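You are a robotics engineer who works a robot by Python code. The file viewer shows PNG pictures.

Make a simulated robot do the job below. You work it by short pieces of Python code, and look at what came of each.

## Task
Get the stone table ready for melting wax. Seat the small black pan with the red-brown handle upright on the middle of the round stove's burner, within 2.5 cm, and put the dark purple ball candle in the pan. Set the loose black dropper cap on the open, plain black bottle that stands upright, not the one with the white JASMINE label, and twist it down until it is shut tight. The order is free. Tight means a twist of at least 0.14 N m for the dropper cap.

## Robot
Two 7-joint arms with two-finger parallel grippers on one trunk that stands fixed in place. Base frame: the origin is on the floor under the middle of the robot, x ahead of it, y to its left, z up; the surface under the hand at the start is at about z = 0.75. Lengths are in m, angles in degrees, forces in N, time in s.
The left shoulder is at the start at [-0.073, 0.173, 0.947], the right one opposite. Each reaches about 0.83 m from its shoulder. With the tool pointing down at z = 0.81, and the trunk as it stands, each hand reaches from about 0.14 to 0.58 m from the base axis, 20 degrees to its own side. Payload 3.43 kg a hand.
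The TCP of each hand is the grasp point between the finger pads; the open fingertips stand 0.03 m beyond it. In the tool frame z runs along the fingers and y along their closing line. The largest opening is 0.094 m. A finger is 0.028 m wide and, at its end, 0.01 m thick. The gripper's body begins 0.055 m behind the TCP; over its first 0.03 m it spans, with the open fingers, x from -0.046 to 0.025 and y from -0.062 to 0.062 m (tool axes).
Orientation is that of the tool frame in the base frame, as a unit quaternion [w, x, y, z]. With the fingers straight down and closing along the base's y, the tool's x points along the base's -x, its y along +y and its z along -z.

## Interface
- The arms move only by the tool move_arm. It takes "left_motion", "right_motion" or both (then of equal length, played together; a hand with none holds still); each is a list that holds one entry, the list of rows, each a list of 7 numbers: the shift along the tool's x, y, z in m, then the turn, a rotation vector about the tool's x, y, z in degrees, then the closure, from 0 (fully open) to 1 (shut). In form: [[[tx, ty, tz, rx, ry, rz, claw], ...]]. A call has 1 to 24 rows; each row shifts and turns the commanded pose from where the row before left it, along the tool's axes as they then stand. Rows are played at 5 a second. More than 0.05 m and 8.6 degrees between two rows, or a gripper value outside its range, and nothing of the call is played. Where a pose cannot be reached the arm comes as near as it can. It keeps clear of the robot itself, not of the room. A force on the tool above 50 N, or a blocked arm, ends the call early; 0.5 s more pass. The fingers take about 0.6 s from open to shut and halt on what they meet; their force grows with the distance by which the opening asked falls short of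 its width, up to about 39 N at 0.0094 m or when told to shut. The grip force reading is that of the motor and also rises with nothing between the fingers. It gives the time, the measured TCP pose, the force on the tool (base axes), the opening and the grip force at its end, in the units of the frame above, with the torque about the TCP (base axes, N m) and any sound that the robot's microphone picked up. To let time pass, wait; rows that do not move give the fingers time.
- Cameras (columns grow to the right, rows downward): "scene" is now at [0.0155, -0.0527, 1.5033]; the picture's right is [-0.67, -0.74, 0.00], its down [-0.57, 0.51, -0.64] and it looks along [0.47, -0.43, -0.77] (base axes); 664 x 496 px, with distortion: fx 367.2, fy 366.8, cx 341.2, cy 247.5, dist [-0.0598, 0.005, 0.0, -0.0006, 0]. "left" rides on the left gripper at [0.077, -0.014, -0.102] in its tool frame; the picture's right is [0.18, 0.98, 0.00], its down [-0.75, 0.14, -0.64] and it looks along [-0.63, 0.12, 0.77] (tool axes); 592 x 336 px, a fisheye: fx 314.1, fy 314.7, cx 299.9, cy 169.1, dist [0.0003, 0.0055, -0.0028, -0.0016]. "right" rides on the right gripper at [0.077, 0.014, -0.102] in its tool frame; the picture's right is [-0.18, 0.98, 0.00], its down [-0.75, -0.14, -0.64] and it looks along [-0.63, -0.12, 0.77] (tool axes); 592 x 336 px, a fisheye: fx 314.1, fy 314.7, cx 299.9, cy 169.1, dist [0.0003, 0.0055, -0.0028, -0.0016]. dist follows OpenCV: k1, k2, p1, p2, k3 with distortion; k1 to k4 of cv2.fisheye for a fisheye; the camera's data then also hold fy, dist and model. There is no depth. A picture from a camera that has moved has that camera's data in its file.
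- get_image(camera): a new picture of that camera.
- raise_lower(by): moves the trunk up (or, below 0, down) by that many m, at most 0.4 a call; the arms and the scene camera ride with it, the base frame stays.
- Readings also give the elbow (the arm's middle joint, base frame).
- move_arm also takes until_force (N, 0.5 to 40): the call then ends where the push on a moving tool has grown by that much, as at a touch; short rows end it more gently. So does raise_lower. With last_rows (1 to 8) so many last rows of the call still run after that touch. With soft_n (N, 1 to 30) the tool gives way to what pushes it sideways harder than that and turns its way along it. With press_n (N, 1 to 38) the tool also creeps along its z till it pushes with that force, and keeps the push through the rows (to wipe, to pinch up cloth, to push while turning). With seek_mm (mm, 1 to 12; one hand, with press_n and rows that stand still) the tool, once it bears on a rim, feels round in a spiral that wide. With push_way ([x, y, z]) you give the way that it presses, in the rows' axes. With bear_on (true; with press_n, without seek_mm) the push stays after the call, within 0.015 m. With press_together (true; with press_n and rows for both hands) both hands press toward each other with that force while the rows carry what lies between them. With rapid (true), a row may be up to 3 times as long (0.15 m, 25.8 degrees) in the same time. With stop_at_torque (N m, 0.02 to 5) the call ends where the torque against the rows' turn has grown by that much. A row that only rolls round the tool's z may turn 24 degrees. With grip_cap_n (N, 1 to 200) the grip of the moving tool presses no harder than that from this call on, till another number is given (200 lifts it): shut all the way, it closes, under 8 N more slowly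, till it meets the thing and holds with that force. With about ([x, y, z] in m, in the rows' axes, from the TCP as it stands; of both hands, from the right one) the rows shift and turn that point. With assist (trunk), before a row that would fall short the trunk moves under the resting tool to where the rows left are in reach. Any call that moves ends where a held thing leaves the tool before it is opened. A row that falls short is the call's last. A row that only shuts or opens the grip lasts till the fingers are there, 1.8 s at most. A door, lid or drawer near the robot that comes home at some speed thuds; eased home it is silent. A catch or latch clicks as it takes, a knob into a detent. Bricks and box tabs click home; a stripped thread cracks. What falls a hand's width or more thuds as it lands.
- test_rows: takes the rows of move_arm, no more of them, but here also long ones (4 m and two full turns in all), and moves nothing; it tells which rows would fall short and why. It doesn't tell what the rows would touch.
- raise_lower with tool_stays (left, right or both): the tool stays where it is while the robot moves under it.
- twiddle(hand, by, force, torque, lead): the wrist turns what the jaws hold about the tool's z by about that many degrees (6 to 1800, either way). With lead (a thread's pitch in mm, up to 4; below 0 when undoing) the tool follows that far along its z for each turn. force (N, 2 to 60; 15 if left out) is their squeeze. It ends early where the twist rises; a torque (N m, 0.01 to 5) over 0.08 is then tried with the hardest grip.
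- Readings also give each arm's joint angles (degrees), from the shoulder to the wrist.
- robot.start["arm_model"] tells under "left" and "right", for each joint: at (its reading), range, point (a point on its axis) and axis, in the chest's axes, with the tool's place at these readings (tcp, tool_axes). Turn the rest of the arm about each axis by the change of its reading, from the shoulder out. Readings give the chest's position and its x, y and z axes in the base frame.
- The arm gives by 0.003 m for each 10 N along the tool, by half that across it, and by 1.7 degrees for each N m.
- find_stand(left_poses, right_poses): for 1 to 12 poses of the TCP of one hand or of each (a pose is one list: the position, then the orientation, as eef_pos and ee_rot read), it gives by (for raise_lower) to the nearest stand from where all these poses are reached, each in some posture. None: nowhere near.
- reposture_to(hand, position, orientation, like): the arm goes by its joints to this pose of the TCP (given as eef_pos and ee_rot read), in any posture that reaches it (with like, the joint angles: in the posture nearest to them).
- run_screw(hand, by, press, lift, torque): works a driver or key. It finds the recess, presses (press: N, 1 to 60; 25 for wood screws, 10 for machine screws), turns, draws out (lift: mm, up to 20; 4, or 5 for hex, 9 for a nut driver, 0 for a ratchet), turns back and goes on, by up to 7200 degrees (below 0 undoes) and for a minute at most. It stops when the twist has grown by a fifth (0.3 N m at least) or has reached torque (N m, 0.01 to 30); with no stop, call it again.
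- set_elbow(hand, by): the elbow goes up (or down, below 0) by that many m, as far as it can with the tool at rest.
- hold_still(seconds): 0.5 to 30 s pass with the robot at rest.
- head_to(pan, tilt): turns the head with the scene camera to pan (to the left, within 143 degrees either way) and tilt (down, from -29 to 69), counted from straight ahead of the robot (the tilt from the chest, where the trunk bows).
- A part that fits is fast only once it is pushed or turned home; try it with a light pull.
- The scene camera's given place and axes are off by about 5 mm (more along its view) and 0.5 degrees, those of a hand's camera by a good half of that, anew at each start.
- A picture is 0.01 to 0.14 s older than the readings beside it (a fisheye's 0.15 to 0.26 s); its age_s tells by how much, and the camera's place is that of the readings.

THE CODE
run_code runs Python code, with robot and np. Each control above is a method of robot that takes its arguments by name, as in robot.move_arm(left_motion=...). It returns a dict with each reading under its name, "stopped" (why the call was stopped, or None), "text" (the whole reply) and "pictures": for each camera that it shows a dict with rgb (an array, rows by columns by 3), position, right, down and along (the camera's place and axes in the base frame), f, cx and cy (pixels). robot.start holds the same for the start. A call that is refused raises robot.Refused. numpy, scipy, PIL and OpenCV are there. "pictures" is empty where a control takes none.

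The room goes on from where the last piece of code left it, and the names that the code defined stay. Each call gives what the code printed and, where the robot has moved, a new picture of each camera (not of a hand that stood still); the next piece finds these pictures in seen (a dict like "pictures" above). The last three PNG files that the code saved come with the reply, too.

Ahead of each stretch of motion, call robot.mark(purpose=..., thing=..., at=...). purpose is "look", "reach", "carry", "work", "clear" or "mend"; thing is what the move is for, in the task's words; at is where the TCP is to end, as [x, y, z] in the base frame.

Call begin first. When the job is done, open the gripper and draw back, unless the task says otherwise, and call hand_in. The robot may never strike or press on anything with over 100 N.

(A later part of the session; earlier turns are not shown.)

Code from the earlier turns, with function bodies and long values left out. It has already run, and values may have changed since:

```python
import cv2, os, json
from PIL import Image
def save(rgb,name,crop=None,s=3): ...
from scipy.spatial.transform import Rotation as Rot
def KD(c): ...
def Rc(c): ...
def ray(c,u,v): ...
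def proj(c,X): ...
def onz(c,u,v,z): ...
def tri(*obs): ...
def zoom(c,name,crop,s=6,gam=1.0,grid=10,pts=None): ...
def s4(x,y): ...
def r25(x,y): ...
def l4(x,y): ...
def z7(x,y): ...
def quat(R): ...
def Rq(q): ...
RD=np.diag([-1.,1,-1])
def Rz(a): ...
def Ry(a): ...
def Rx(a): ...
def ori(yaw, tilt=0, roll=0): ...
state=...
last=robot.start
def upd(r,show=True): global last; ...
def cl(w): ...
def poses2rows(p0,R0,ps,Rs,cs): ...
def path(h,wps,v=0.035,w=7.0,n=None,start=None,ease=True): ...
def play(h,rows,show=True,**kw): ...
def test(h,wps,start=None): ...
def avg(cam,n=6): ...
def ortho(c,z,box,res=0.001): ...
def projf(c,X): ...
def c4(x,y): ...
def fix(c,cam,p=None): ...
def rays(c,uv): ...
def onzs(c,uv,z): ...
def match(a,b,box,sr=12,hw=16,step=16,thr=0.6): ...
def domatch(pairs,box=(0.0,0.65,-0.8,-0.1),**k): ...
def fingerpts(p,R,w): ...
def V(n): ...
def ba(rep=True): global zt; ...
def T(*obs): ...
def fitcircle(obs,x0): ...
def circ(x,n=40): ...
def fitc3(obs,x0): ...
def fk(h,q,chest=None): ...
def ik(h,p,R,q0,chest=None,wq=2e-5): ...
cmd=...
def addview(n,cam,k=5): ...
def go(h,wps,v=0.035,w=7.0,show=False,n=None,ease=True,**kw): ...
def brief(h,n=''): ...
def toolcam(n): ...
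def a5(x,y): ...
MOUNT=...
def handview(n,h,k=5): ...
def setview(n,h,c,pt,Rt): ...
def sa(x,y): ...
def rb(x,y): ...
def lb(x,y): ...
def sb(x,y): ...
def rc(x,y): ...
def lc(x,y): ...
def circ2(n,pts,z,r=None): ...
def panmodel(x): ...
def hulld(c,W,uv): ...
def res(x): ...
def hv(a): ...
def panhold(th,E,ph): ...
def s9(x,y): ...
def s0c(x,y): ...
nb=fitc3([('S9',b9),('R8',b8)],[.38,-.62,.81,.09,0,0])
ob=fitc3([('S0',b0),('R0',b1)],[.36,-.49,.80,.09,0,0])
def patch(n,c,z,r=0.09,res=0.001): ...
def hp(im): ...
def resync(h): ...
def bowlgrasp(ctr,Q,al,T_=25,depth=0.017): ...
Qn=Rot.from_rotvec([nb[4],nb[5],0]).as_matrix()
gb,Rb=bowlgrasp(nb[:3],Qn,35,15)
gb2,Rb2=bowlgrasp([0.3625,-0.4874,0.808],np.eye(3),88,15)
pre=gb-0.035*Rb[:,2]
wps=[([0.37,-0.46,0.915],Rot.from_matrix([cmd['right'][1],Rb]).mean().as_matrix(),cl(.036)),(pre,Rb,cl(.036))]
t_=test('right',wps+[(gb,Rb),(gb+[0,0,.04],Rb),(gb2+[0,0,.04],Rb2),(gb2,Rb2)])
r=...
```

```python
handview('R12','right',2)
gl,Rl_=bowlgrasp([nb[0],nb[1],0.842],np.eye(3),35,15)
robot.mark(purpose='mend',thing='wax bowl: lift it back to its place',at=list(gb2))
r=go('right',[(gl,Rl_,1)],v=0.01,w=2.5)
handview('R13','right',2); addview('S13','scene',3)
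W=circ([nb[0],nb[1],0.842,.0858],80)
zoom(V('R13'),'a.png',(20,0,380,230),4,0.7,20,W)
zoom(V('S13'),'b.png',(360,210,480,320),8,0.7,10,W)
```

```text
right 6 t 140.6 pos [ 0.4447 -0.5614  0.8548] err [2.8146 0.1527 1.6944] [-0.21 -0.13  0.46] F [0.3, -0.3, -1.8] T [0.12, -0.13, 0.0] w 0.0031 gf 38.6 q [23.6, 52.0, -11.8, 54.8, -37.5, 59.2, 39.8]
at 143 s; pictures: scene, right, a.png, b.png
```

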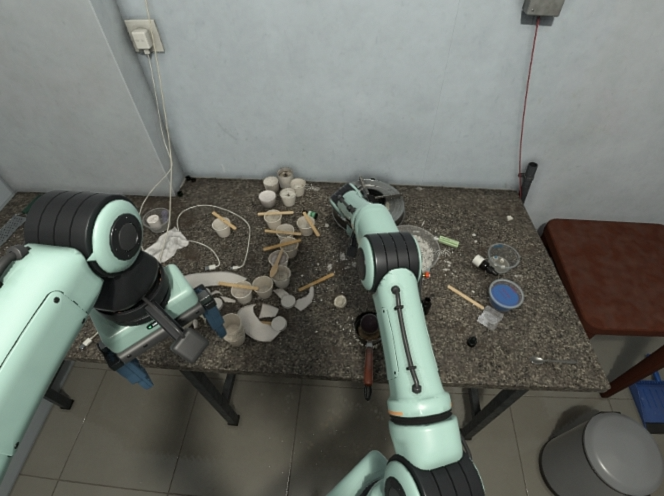

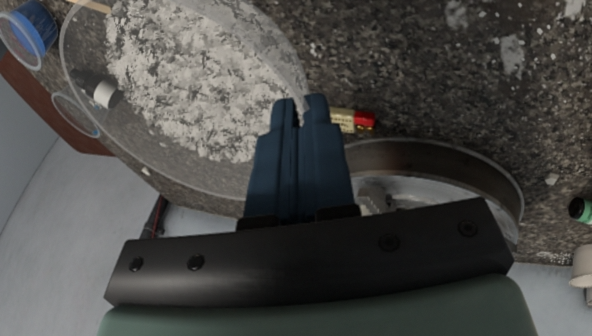

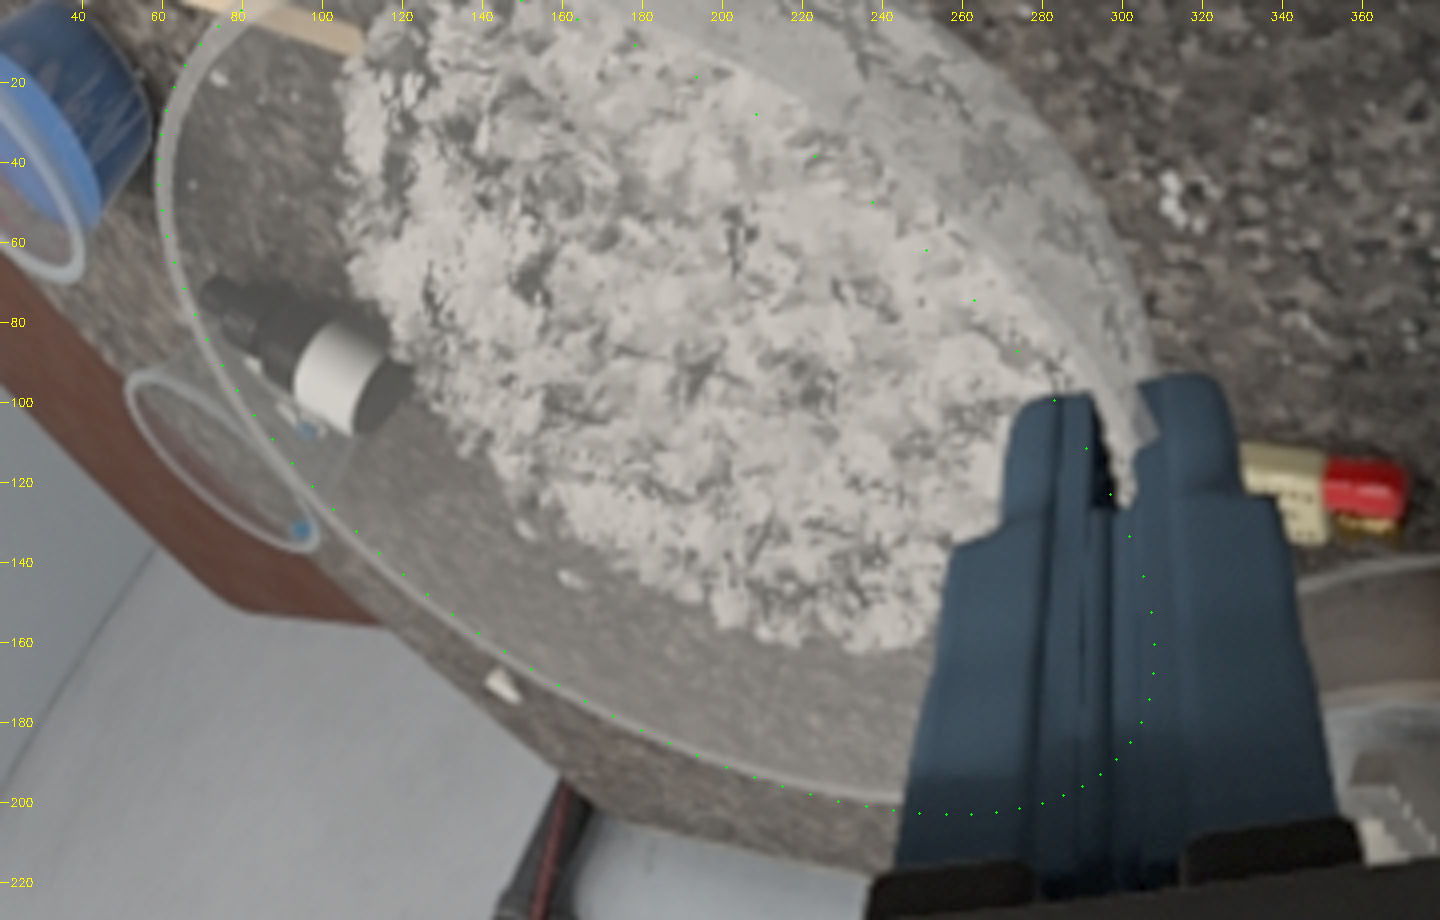

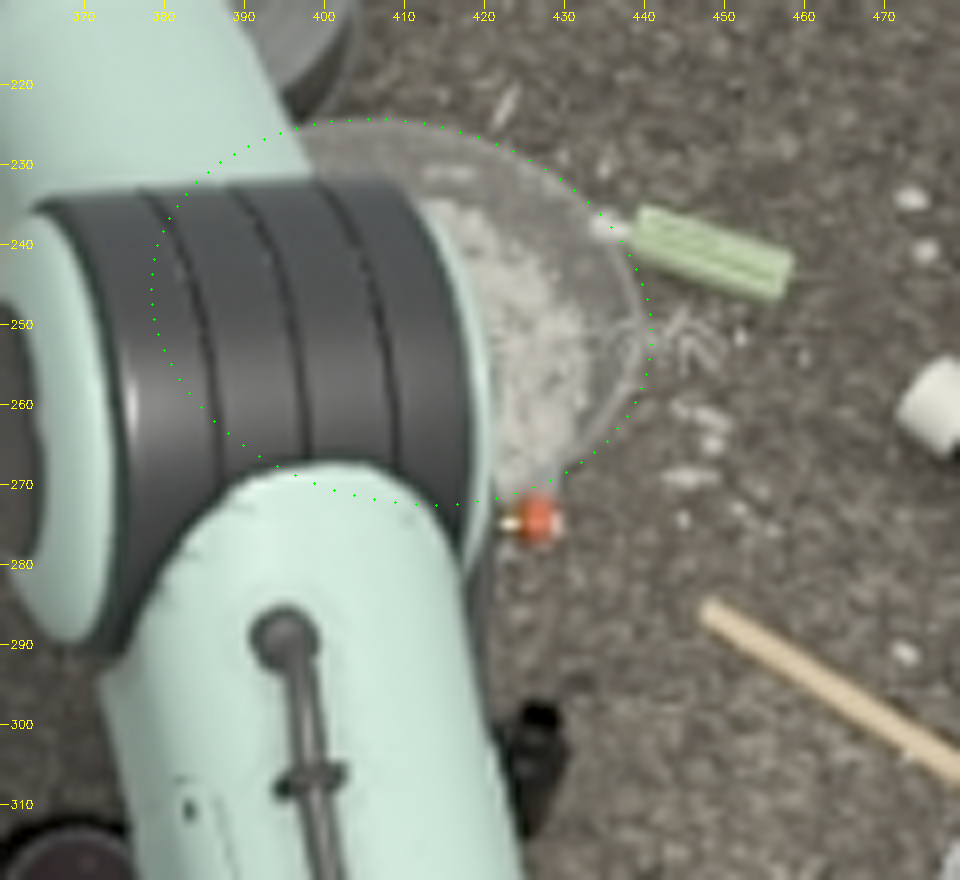

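```python
cmd['right']=(cmd['right'][0]+[0.0015,0,0.0015],cmd['right'][1])
wps=[bowlgrasp([0.372+(0.3625-0.372)*s*s,-0.619+(0.1316)*s,z],np.eye(3),35+53*s,15)+(1,) for s,z in ((.33,.843),(.66,.842),(.95,.832),(1,.818))]
r=go('right',wps,v=0.018,w=4.5)
if not r['stopped']:
    r=go('right',[(gb2+[0,0,-0.002],Rb2,1)],v=0.004,until_force=4); print(r['stopped'])
```

```text
right 15 t 150.1 pos [ 0.3591 -0.3984  0.8282] err [ 1.2542 -0.2037 -0.9056] [-0.32 -0.23  0.13] F [1.0, 0.6, -1.8] T [0.14, -0.01, 0.04] w 0.0031 gf 38.9 q [4.5, 29.5, -23.0, 121.4, -105.3, 19.0, 75.2]
STOPPED stopped in row 4 (right hand): the force on the tool changed by as much as was asked; the commanded pose now lies on the row's line, as far along as the tool got
right 5 t 151.7 pos [ 0.3579 -0.3969  0.8238] err [0. 0. 0.] [0. 0. 0.] F [0.2, -0.2, -2.0] T [0.19, 0.0, 0.02] w 0.0031 gf 39.0 q [5.1, 30.0, -22.4, 121.4, -106.9, 19.2, 77.0]
stopped in row 4 (right hand): the force on the tool changed by as much as was asked; the commanded pose now lies on the row's line, as far along as the tool got
at 152 s; pictures: scene, right
```

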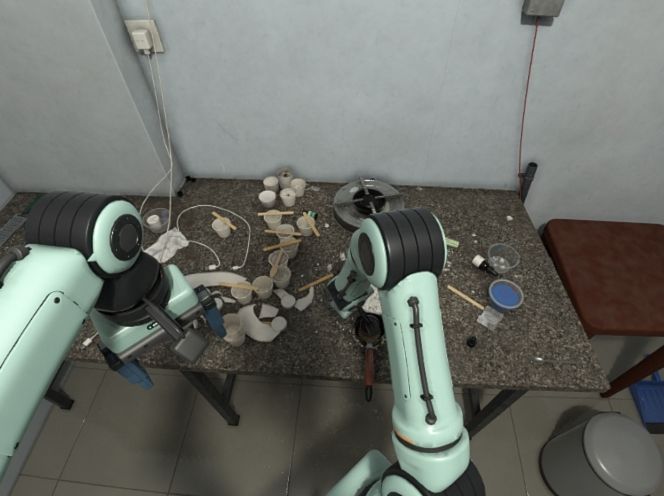

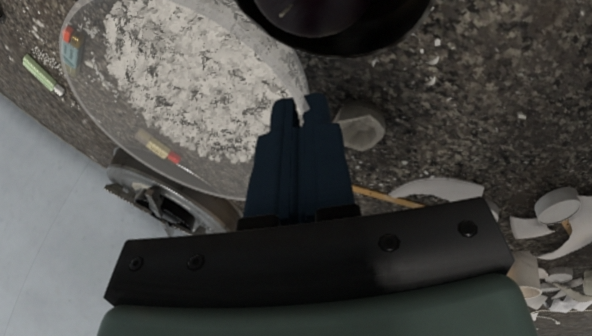

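```python
resync('right')
p,R=cmd['right']
robot.mark(purpose='mend',thing='wax bowl: let go',at=list(p+[0,0.01,0.05]))
r=play('right',[list(R.T@[0,0,-0.002])+[0,0,0,1],[0,0,0,0,0,0,cl(.022)],[0,0,0,0,0,0,cl(.022)],[0,0,0,0,0,0,cl(.022)]],show=False); cmd['right']=(p+[0,0,-.002],R); brief('right')
wps=[(p-0.04*R[:,2],R,cl(.024)),([0.385,-0.50,0.895],ori(-20,22,-8),cl(.05)),([0.42,-0.65,0.865],ori(-40,32),0)]
t_=test('right',wps); print(t_)
if last['right_grip_width']>0.018 and t_.startswith('every'):
    robot.mark(purpose='mend',thing='red lighter: reach for it',at=[0.44,-0.675,0.78])
    r=go('right',wps,v=0.028,w=6)
```

```text
right [ 0.3579 -0.3969  0.8238] [ 0.3576 -0.396   0.8239] [ 0.3591 -0.3989  0.8262]
right  t 156.8 pos [ 0.3589 -0.399   0.8241] err [ 0.6939 -1.7232  1.4669] [ 0.04  0.02 -0.02] F [0.7, -1.5, 0.4] T [-0.01, -0.01, 0.01] w 0.0222 gf 0.1 q [5.5, 30.4, -22.3, 121.2, -107.6, 19.1, 77.5]
every row is in reach
right 15 t 160.9 pos [ 0.4203 -0.6517  0.8641] err [ 0.3 -1.7 -0.9] [-0.06  0.32  0.31] F [0.1, -0.5, -0.2] T [0.0, 0.0, 0.02] w 0.0919 gf 0.1 q [50.6, 40.2, 7.1, 71.1, -23.5, 20.9, 6.1]
at 161 s; pictures: scene, right
```

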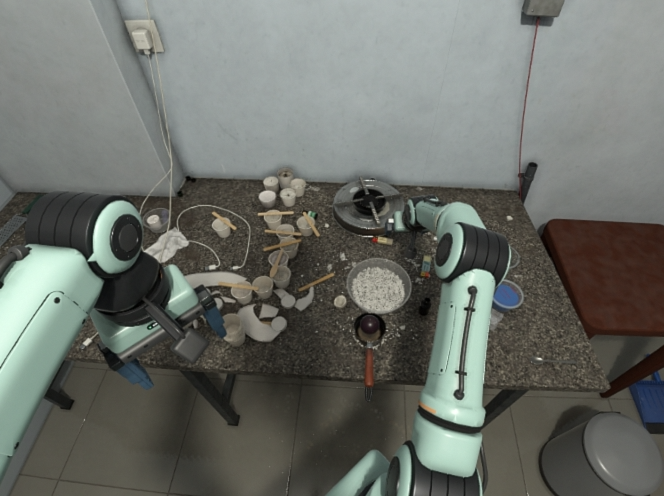

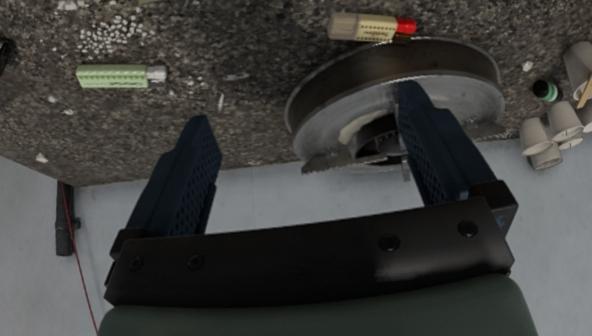

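```python
addview('S14','scene',5); handview('R14','right',3)
domatch([('R14','S5'),('R14','R0'),('S14','R0'),('S14','R3')],box=(0.1,0.8,-0.9,-0.2),sr=6,thr=.55); ba(False)
box=(0.24,0.56,-0.80,-0.54)
def og(n,z,box,res=0.0005,gam=.7):
    im,xs,ys,_=ortho(V(n),z,box,res); im=(255*(im/255.)**gam).astype(np.uint8).copy()
    for x in np.arange(np.ceil(box[0]*50)/50,box[1],.02):
        i=int((box[1]-x)/res); cv2.line(im,(0,i),(8,i),(255,255,0),1); cv2.putText(im,'%.2f'%x,(10,i+4),0,.38,(255,255,0),1)
    for y in np.arange(np.ceil(box[2]*50)/50,box[3],.02):
        j=int((box[3]-y)/res); cv2.line(im,(j,0),(j,8),(255,255,0),1); cv2.putText(im,'%.2f'%-y,(j-14,20),0,.36,(255,255,0),1)
    return im
Image.fromarray(np.vstack([np.hstack([og('R0',.76,box),og('S5',.76,box)]),np.hstack([og('R14',.76,box),og('S14',.76,box)])])).save('a.png')
A=patch('R0',ob[:2],.785);B=patch('S14',ob[:2],.785);best=[]
for a in range(-40,40,2):
    Mr=cv2.getRotationMatrix2D((90,90),a,1); t=cv2.warpAffine(hp(A),Mr,(180,180))[52:128,52:128]
    r=cv2.matchTemplate(hp(B)[35:145,35:145],t,cv2.TM_CCOEFF_NORMED); best.append((round(float(r.max()),3),a,np.array(np.unravel_index(r.argmax(),r.shape))-17))
print(sorted(best,key=lambda x:-x[0])[:3])
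zoom(V('R14'),'b.png',(270,0,520,200),5,0.6,10)
```

```text
R14 S5 132; R14 R0 116; S14 R0 200; S14 R3 16; 
{'scene': array([-0.0056, -0.0048, -0.0055, -0.0015, -0.0019, -0.0074]), 'right': array([-0.0012, -0.0004, -0.0012,  0.0029, -0.0011, -0.0023]), 'left': array([-0.0018,  0.0003,  0.0017,  0.0003, -0.0005, -0.0025])} 0.7498735424476249 [ 0.0009 -0.0008]
{'R0': array([ 0.0009,  0.0009,  0.0005,  0.0015, -0.0019,  0.0022]), 'R1': array([-0.0007,  0.0008,  0.0012,  0.0052, -0.0006, -0.0031]), 'L0': array([-0.0002,  0.    ,  0.0002,  0.0001, -0.0002, -0.0009]), 'R2': array([-0.0014, -0.0001,  0.0001,  0.0024, -0.0007,  0.0004]), 'R3': array([-0.0004,  0.0001, -0.0011,  0.0002,  0.0017, -0.0052]), 'R4': array([ 0.0001,  0.0005,  0.0006,  0.0007, -0.0025, -0.0006]), 'R5': array([ 0., -0., -0.,  0., -0., -0.]), 'R6': array([ 0., -0., -0., -0.,  0.,  0.]), 'L6': array([ 0.,  0., -0.,  0., -0.,  0.]), 'R7': array([ 0.0002,  0.0003, -0.0016, -0.0043,  0.0014, -0.0005]), 'L7': array([-0., -0., -0., -0.,  0.,  0.]), 'R8': array([-0.0001, -0.0007, -0.0008,  0.0017, -0.0018,  0.0033]), 'R9': array([-0.0002, -0.0001,  0.0002,  0.0001, -0.0002, -0.0003]), 'R10': array([ 0.0009, -0.0004,  0.0011, -0.0044, -0.0007,  0.0007]), 'R11': array([ 0.0006,  0.0003,  0.    , -0.0065,  0.0016,  0.0033]), 'R12': array([ 0., -0.,  0.,  0.,  0., -0.]), 'R13': array([ 0.,  0., -0., -0.,  0.,  0.]), 'R14': array([-0.0006, -0.0002, -0.0005,  0.0005,  0.003 , -0.0019])}
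[(0.442, -6, array([2, 1])), (0.419, -8, array([2, 0])), (0.412, -4, array([1, 0]))]
at 168 s; pictures: a.png, b.png
```

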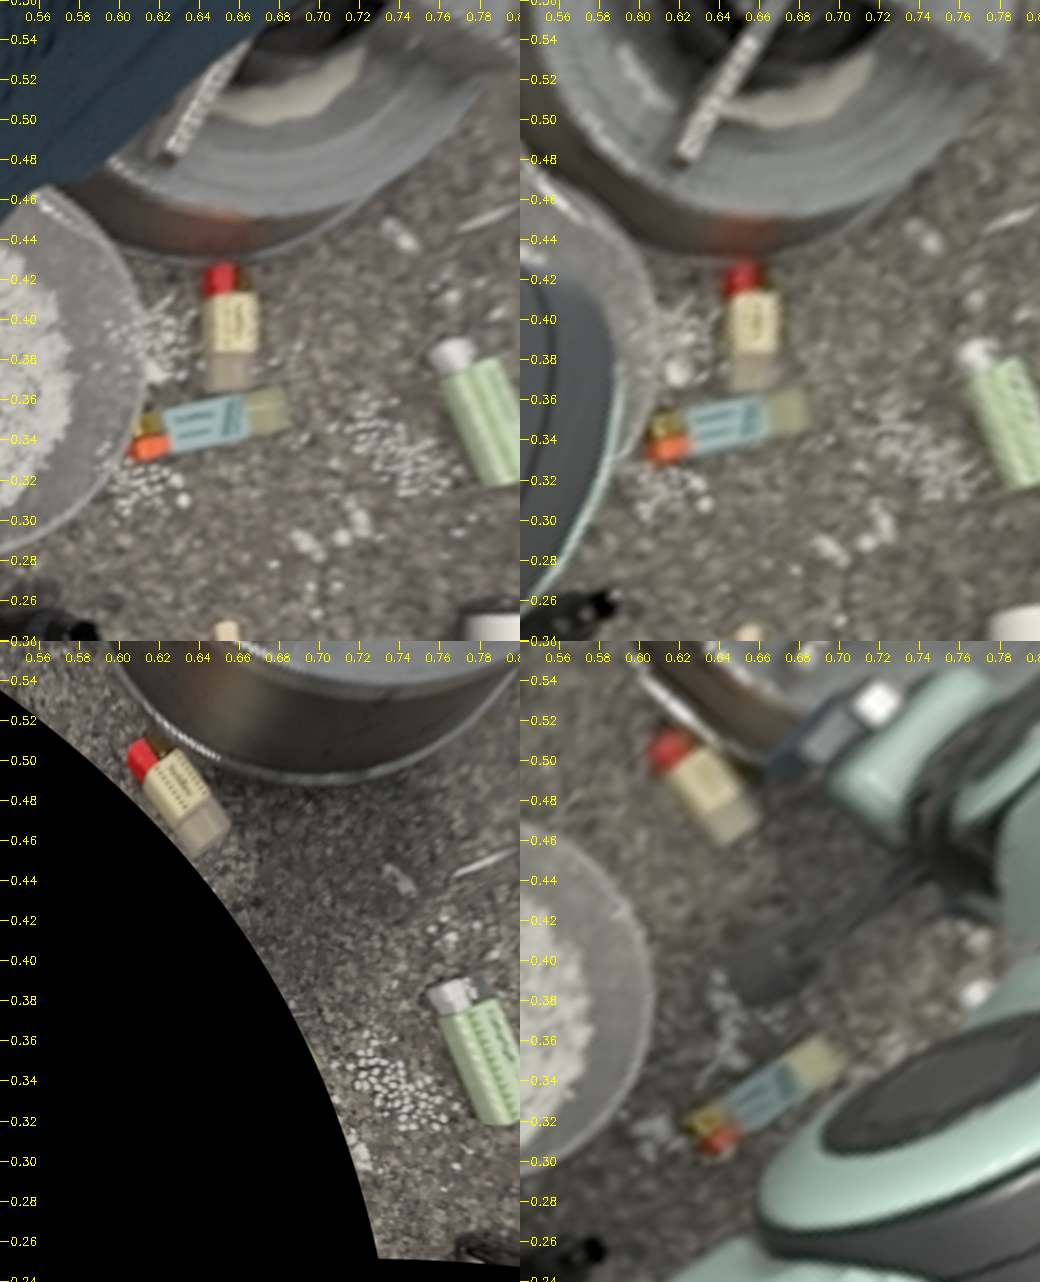

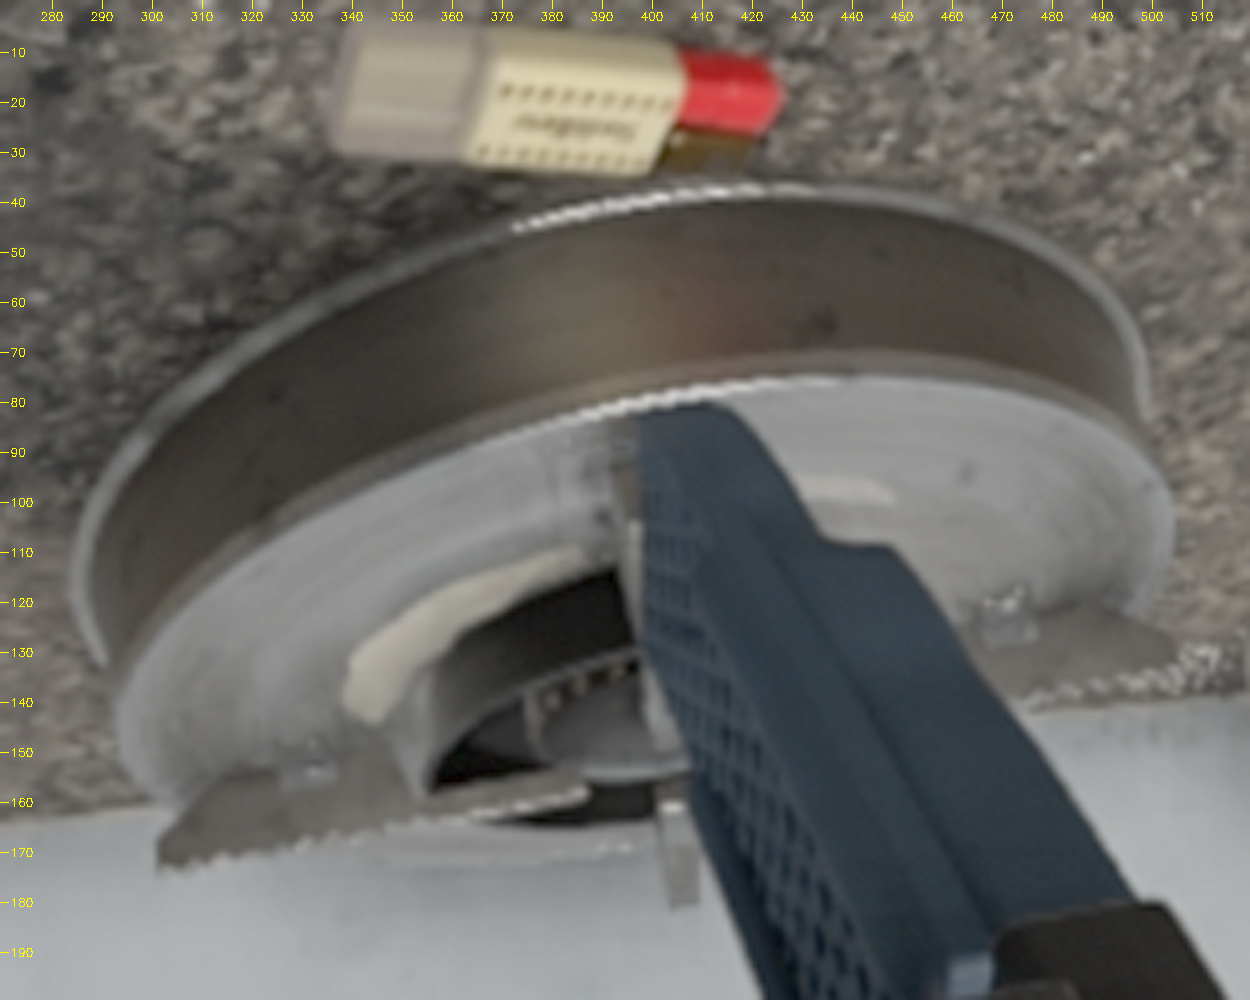

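```python
def lightergrasp(c,ang,s=0.,T_=25,zc=0.7535):
    R=ori(ang-90,T_); corner=np.r_[np.array(c)-0.0105*hv(ang-90)+s*hv(ang),zc]
    return corner-R@[0.014,0,0.03],R
gl,Rl_=lightergrasp([0.485,-0.630],33,-0.003); gl2,Rl2=lightergrasp([0.398,-0.650],6)
pre=gl-0.03*Rl_[:,2]
print(gl,gl2,test('right',[(pre,Rl_),(gl,Rl_),(gl2+[0,0,.02],Rl2),(gl2,Rl2)]))
robot.mark(purpose='mend',thing='red lighter: take it',at=list(gl))
r=go('right',[([0.448,-0.612,0.838],ori(-52,27),cl(.078)),(pre,Rl_,cl(.074))],v=0.02,w=5)
handview('R15','right',3)
domatch([('R15','S5'),('R15','R14'),('R15','R11')],box=(0.2,0.8,-0.9,-0.3),sr=6,thr=.55); ba(False)
a_=np.linspace(0,1,8)
tips=np.array([gl+Rl_@[x,y,.03] for x in np.linspace(-.014,.014,7) for y in (-.047,-.037,.037,.047)])
zoom(V('R15'),'a.png',(170,0,450,200),5,0.6,10,tips)
```

```text
[ 0.4768 -0.6228  0.7866] [ 0.3969 -0.6396  0.7866] every row is in reach
right 7 t 173.6 pos [ 0.4711 -0.6132  0.8147] err [ 1.2346 -0.9971  0.9049] [-0.1   0.14  0.37] F [0.8, 0.1, 0.4] T [-0.01, 0.04, -0.01] w 0.0749 gf 0.0 q [33.6, 53.3, -9.7, 55.7, -22.1, 32.9, 31.9]
R15 S5 91; R15 R14 120; R15 R11 66; 
{'scene': array([-0.0056, -0.0049, -0.0056, -0.0015, -0.002 , -0.0074]), 'right': array([-0.0012, -0.0004, -0.0013,  0.0025, -0.0008, -0.0025]), 'left': array([-0.0018,  0.0003,  0.0017,  0.0002, -0.0005, -0.0025])} 0.7499604266225254 [ 0.0009 -0.0009]
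{'R0': array([ 0.001 ,  0.001 ,  0.0005,  0.0019, -0.0021,  0.0024]), 'R1': array([-0.0006,  0.0009,  0.0013,  0.0056, -0.0009, -0.0029]), 'L0': array([-0.0002,  0.    ,  0.0002,  0.0001, -0.0002, -0.0009]), 'R2': array([-0.0014, -0.    ,  0.0002,  0.0027, -0.001 ,  0.0006]), 'R3': array([-0.0003,  0.0001, -0.0011,  0.0005,  0.0014, -0.0051]), 'R4': array([ 0.0001,  0.0005,  0.0006,  0.001 , -0.0029, -0.0004]), 'R5': array([ 0., -0., -0.,  0.,  0.,  0.]), 'R6': array([ 0.,  0., -0.,  0.,  0., -0.]), 'L6': array([ 0.,  0., -0., -0., -0.,  0.]), 'R7': array([ 0.0003,  0.0004, -0.0015, -0.0039,  0.0011, -0.0003]), 'L7': array([-0.,  0.,  0.,  0.,  0.,  0.]), 'R8': array([ 0.    , -0.0006, -0.0007,  0.002 , -0.0021,  0.0035]), 'R9': array([-0.0001,  0.    ,  0.0003,  0.0005, -0.0005, -0.0001]), 'R10': array([ 0.0009, -0.0003,  0.0012, -0.0042, -0.0009,  0.0009]), 'R11': array([ 0.0006,  0.0003,  0.    , -0.0064,  0.0013,  0.0036]), 'R12': array([-0.,  0., -0., -0.,  0.,  0.]), 'R13': array([-0., -0.,  0.,  0., -0., -0.]), 'R14': array([-0.0006, -0.0001, -0.0004,  0.0009,  0.0027, -0.0016]), 'R15': array([-0.0004, -0.0006, -0.0004, -0.0034,  0.0033, -0.002 ])}
at 175 s; pictures: scene, right, a.png
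```

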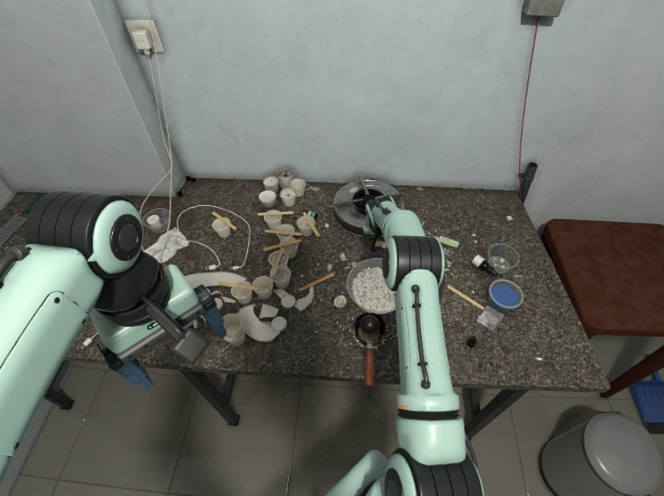

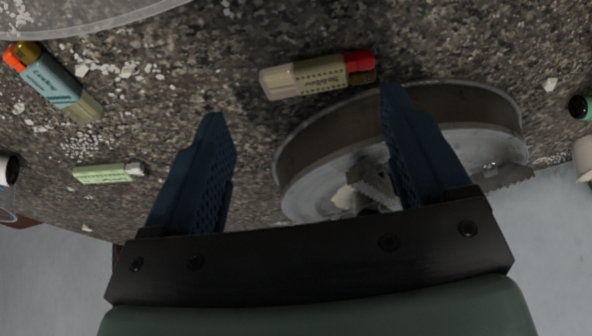

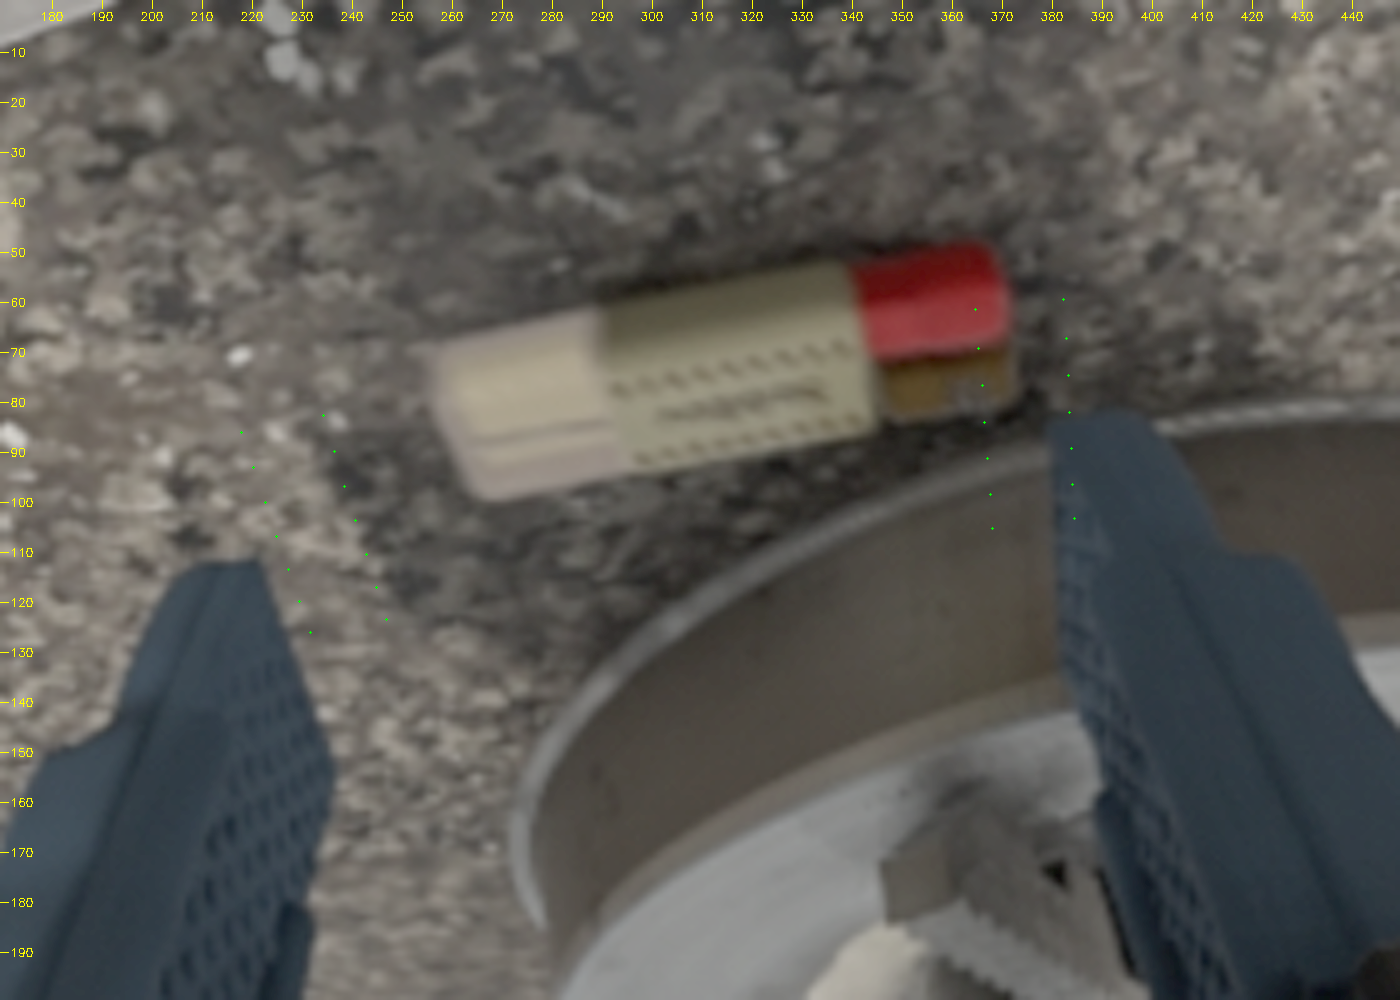

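```python
def a15(x,y): return (170+x/5-.5,y/5-.5)
c=V('R15')
for nm,p_,z in (('tail near top',(440,420),.761),('tail far top',(475,497),.761),('tail near bot',(430,350),.751),('red end top',(1008,335),.760),('red near bot',(985,243),.752),('brass',(1015,400),.759)):
    X=onz(c,*a15(*p_),z); print(nm,X,'s',round((X[:2]-[.485,-.63])@hv(33),4),'f',round((X[:2]-[.485,-.63])@hv(-57),4))
ring=[a15(*p) for p in [(510,850),(540,740),(650,615),(800,522),(950,462),(1200,413),(1390,398)]]
print(circ2('R15',ring,.752),circ2('R15',ring,.752,.122))
for p_ in ring[3:6]:
    X=onz(c,*p_,.752); print('ring s',round((X[:2]-[.485,-.63])@hv(33),4),'f',round((X[:2]-[.485,-.63])@hv(-57),4))
print('orange',onz(c,10,60,.76),onz(c,95,113,.76))
```

```text
tail near top [ 0.4562 -0.6318  0.761 ] s -0.0251 f -0.0142
tail far top [ 0.4641 -0.6434  0.761 ] s -0.0248 f -0.0001
tail near bot [ 0.455  -0.6316  0.751 ] s -0.0261 f -0.015
red end top [ 0.5084 -0.5995  0.76  ] s 0.0362 f -0.0129
red near bot [ 0.5042 -0.5947  0.752 ] s 0.0353 f -0.0192
brass [ 0.5161 -0.609   0.759 ] s 0.0375 f -0.0007
(array([ 0.6112, -0.7012,  0.1155]), np.float64(0.0006)) (array([ 0.6179, -0.704 ]), np.float64(0.0011))
ring s 0.0115 f 0.0265
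ring s 0.0312 f 0.0182
ring s 0.0633 f 0.0141
orange [ 0.3106 -0.6398  0.76  ] [ 0.3613 -0.6838  0.76  ]
at 175 s; pictures: none, as the robot has not moved
```

```python
lc_=np.array([0.4855,-0.6201])
gl,Rl_=lightergrasp(lc_+0.003*hv(-57),33,0.,zc=0.753); gl2,Rl2=lightergrasp(np.array([0.398,-0.650])+0.003*hv(-84),6,zc=0.753)
r=go('right',[(gl-0.018*Rl_[:,2],Rl_,cl(.0785)),(gl,Rl_,cl(.0785))],v=0.009,until_force=4)
if not r['stopped']:
    r=play('right',[[0,0,0,0,0,0,1]],show=False,grip_cap_n=8); brief('right')
```

```text
right 6 t 180.8 pos [ 0.4824 -0.6145  0.7856] err [ 0.9795 -0.6818 -0.5059] [-0.22  0.2   0.45] F [-0.1, -0.5, 1.0] T [0.02, 0.02, -0.01] w 0.0789 gf 0.1 q [34.4, 59.5, -9.2, 48.1, -21.5, 34.2, 31.5]
right  t 182.6 pos [ 0.4824 -0.6153  0.7877] err [ 0.9795 -1.4818  1.5941] [-0.22  0.2   0.45] F [-0.2, 0.5, -0.3] T [0.01, -0.03, 0.01] w 0.0633 gf 9.6 q [34.4, 59.4, -9.2, 48.2, -21.5, 34.3, 31.5]
at 183 s; pictures: scene, right
```

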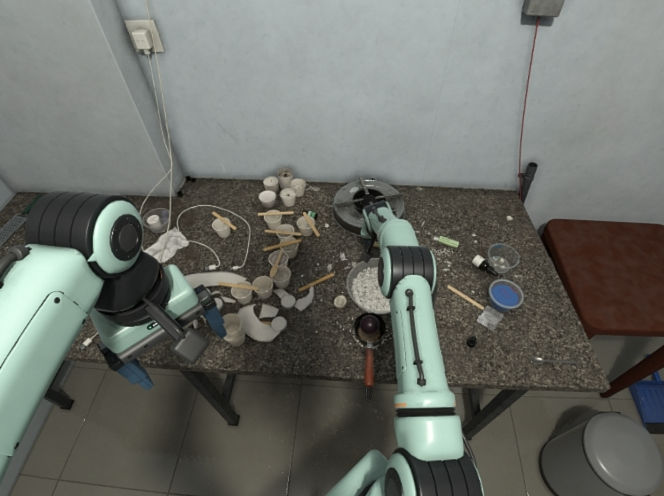

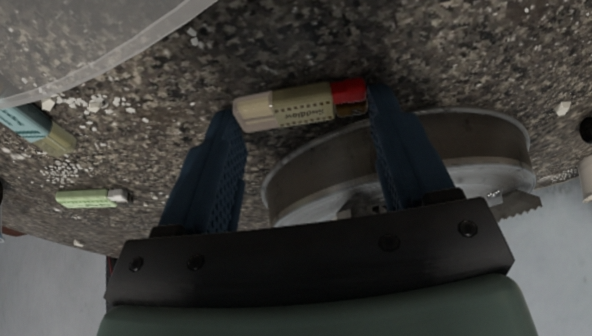

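```python
robot.mark(purpose='mend',thing='red lighter: put it back',at=list(gl2))
r=go('right',[(gl+[-0.006,0.002,0.018],Rl_,1),((gl+gl2)/2+[0,0,0.022],ori(-71,25),1),(gl2+[0.002,0,0.014],Rl2,1),(gl2+[0,0,0.0008],Rl2,1)],v=0.016,w=4)
if last['right_grip_width']>0.06 and not r['stopped']:
    r=play('right',[[0,0,0,0,0,0,cl(.072)]],show=False,grip_cap_n=200); brief('right')
handview('R16','right',2)
# the stove's near prong
for n,p_ in (('S14',None),): pass
zoom(V('R15'),'a.png',(270,120,450,225),7,0.6,10)
zoom(V('S10'),'b.png',(325,170,415,245),12,0.7,5)
```

```text
right 12 t 186.7 pos [ 0.3989 -0.6458  0.79  ] err [ 1.6829 -3.2492  3.0941] [-0.03  0.21  0.18] F [0.7, 0.5, 6.1] T [-0.03, 0.09, -0.05] w 0.0633 gf 9.7 q [32.1, 53.9, -20.8, 60.4, -21.6, 33.4, 58.7]
right  t 188.1 pos [ 0.3994 -0.6463  0.7898] err [ 2.1829 -3.7492  2.8941] [-0.12  0.28  0.16] F [0.2, 0.2, -0.3] T [-0.01, 0.02, -0.03] w 0.0724 gf 0.0 q [31.9, 54.0, -21.0, 60.3, -21.6, 33.5, 58.8]
at 189 s; pictures: scene, right, a.png, b.png
```

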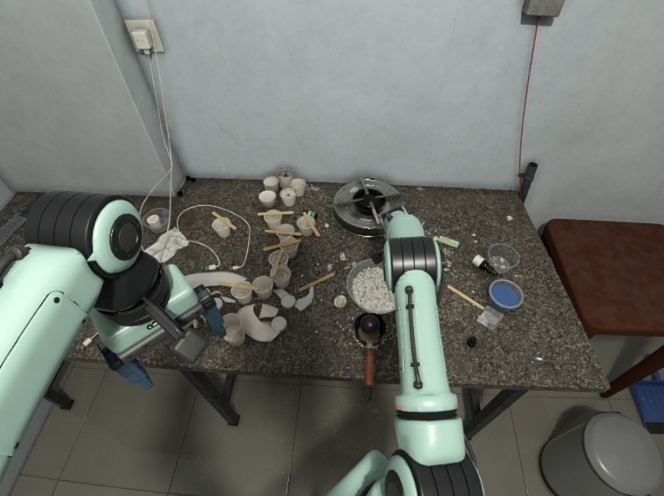

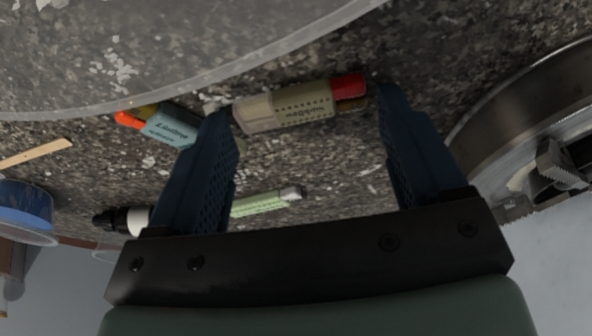

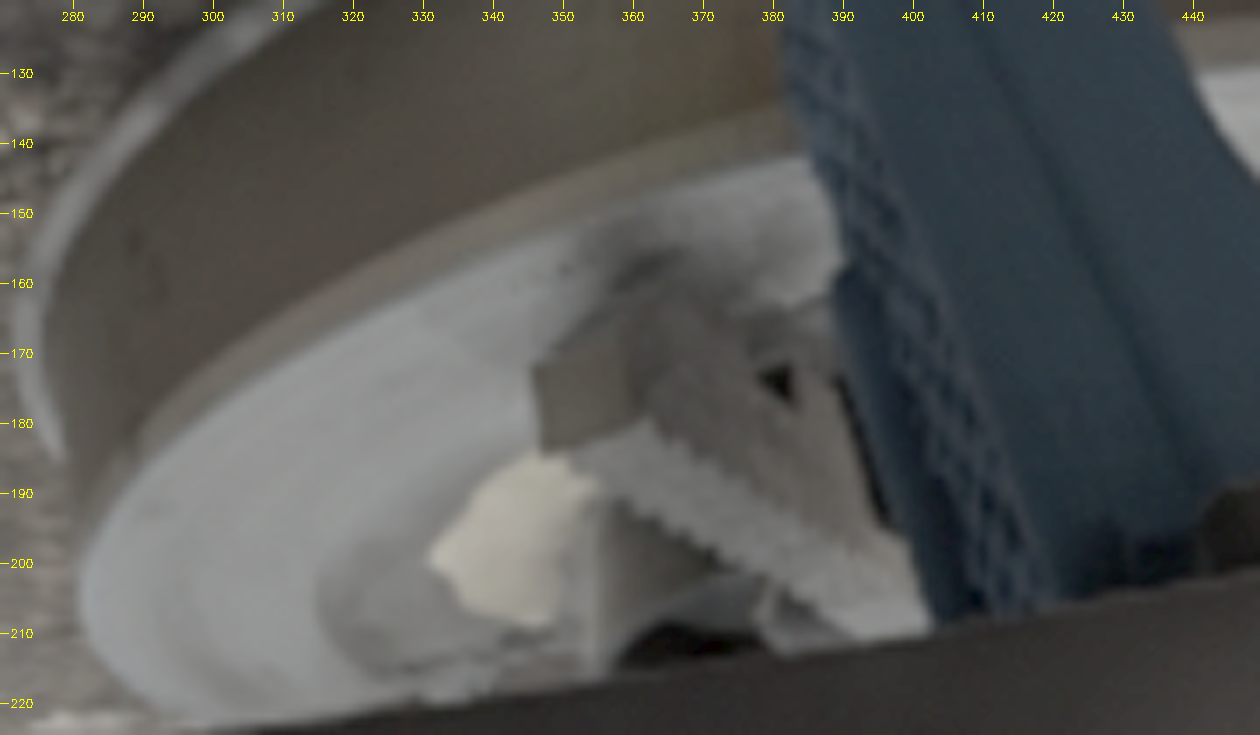

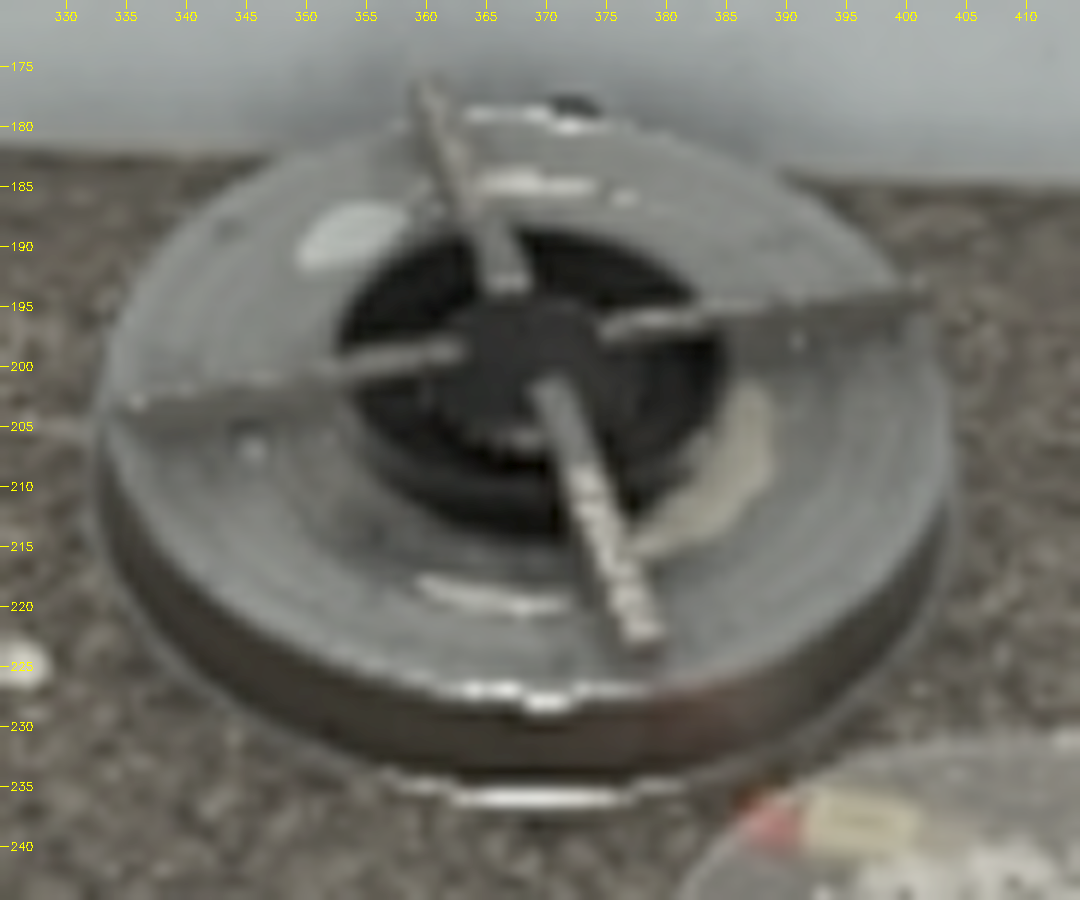

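```python
print(cmd['right'][0]); oldc=cmd['right']; resync('right'); cmd['right']=(cmd['right'][0],oldc[1]); print(cmd['right'][0])
def z15(x,y): return (270+x/7-.5,120+y/7-.5)
def z10(x,y): return (325+x/12-.5,170+y/12-.5)
pe=T(('R15',)+z15(595,438),('S10',)+z10(642,640),('S9',)+s9(122,70)); print('prong end',pe)
zoom(V('R16'),'a.png',(440,30,592,240),6,0.6,10,[pe[0]])
for z in (.80,.805,.81):
    P4=np.array([onz(V('S10'),*z10(*p),z)[:2] for p in [(465,352),(600,332),(510,290),(548,382)]]); print(z,P4.mean(0),onz(V('S10'),*z10(642,640),z),onz(V('S10'),*z10(425,85),z))
    print('   old',np.array([onz(V('S5'),*sa(*p),z)[:2] for p in [(468,370),(600,350),(515,312),(548,403)]]).mean(0),onz(V('S5'),*sa(638,640),z))
print('wall',onz(V('S10'),330,182,.75),onz(V('S10'),410,185,.75))
print('R15 prong top line',[onz(V('R15'),*z15(*p),pe[0][2]) for p in [(545,455),(650,422),(850,630),(925,560)]])
print('R15 top rim',fitcircle([('R15',[z15(*p) for p in [(80,590),(140,455),(300,335),(500,238),(650,185),(800,155)]]),('S10',[z10(*p) for p in [(105,400),(150,270),(260,180),(400,125),(700,140),(850,235),(950,420),(900,570),(760,665),(540,700),(300,655),(160,550)]])],[.61,-.7,.785,.115]))
```

```text
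[ 0.3972 -0.6426  0.7869]
right [ 0.3994 -0.6463  0.7898] [ 0.3983 -0.6429  0.7888] [ 0.3989 -0.6454  0.7898]
[ 0.3989 -0.6449  0.7894]
prong end (array([ 0.5187, -0.6459,  0.8057]), array([0.0002, 0.0006, 0.0005]))
0.8 [ 0.6227 -0.7077] [ 0.5228 -0.6501  0.8   ] [ 0.7197 -0.7598  0.8   ]
   old [ 0.5576 -0.6497] [ 0.4583 -0.5914  0.8   ]
0.805 [ 0.619  -0.7037] [ 0.5197 -0.6464  0.805 ] [ 0.7154 -0.7554  0.805 ]
   old [ 0.5538 -0.6455] [ 0.4552 -0.5876  0.805 ]
0.81 [ 0.6153 -0.6996] [ 0.5167 -0.6428  0.81  ] [ 0.7112 -0.7511  0.81  ]
   old [ 0.55   -0.6413] [ 0.4522 -0.5838  0.81  ]
wall [ 0.8117 -0.7008  0.75  ] [ 0.6097 -0.907   0.75  ]
R15 prong top line [array([ 0.5163, -0.6503,  0.8057]), array([ 0.5214, -0.642 ,  0.8057]), array([ 0.5803, -0.6871,  0.8057]), array([ 0.573 , -0.6658,  0.8057])]
resid 0.0014233168810609115
R15 top rim [ 0.6184 -0.7036  0.7857  0.1162]
at 193 s; pictures: a.png
```

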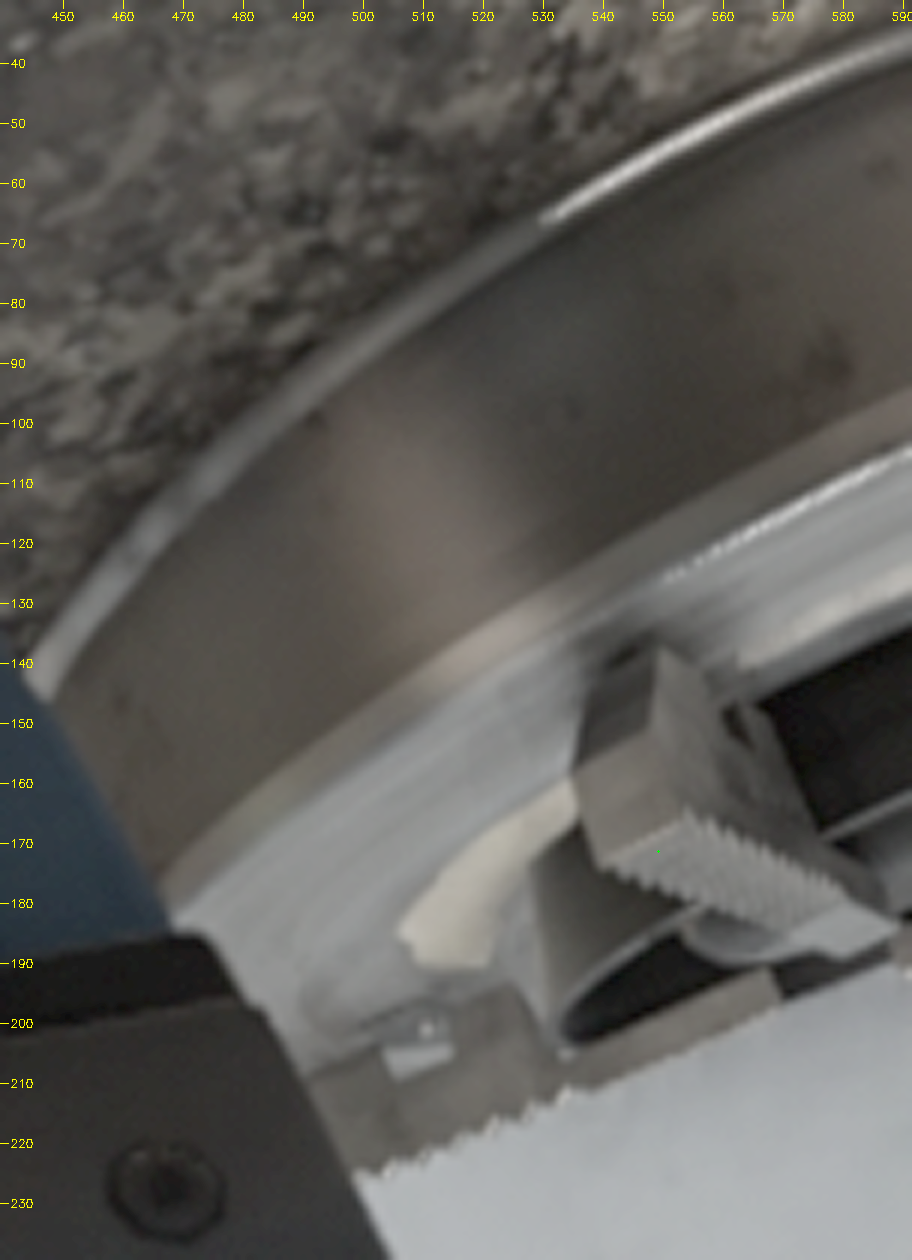

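```python
sc=np.array([0.619,-0.7037]); Rs_=ori(-29.9,40)
gs=np.r_[sc+0.1*hv(150.1),0.7905]-Rs_@[0.014,0,0.03]
p,R=cmd['right']
pre=gs-0.03*Rs_[:,2]+[0,0,0.005]
delta=np.array([0.560-0.619,-0.645+0.7037,0])
wps=[(p+[0.002,0.004,0.035],R,cl(.072)),([0.45,-0.63,0.852],ori(-55,33),cl(.05)),(pre,Rs_,cl(.03))]
t_=test('right',wps+[(gs,Rs_),(gs+delta,Rs_)]); print(gs,t_)
robot.mark(purpose='mend',thing='round stove: take its near prong',at=list(gs))
if t_.startswith('every'):
    r=go('right',wps,v=0.022,w=6)
    handview('R17','right',3); addview('S17','scene',3)
    tips=np.array([gs+Rs_@[x,y,.03] for x in np.linspace(-.014,.014,7) for y in (-.015,.015)]+[np.r_[sc+t*hv(150.1),.8055] for t in np.linspace(.02,.115,12)])
    zoom(V('R17'),'a.png',(200,0,420,220),5,0.6,10,tips)
```

```text
[ 0.5249 -0.6496  0.8225] every row is in reach
right 14 t 199.4 pos [ 0.5085 -0.6388  0.8474] err [ 0.3264  1.172  -3.0617] [-0.15  0.02  0.51] F [0.5, 0.8, 0.2] T [0.01, 0.03, -0.03] w 0.0308 gf 0.0 q [50.3, 52.2, 17.5, 56.2, -30.6, 18.8, 0.2]
at 203 s; pictures: scene, right, a.png
```

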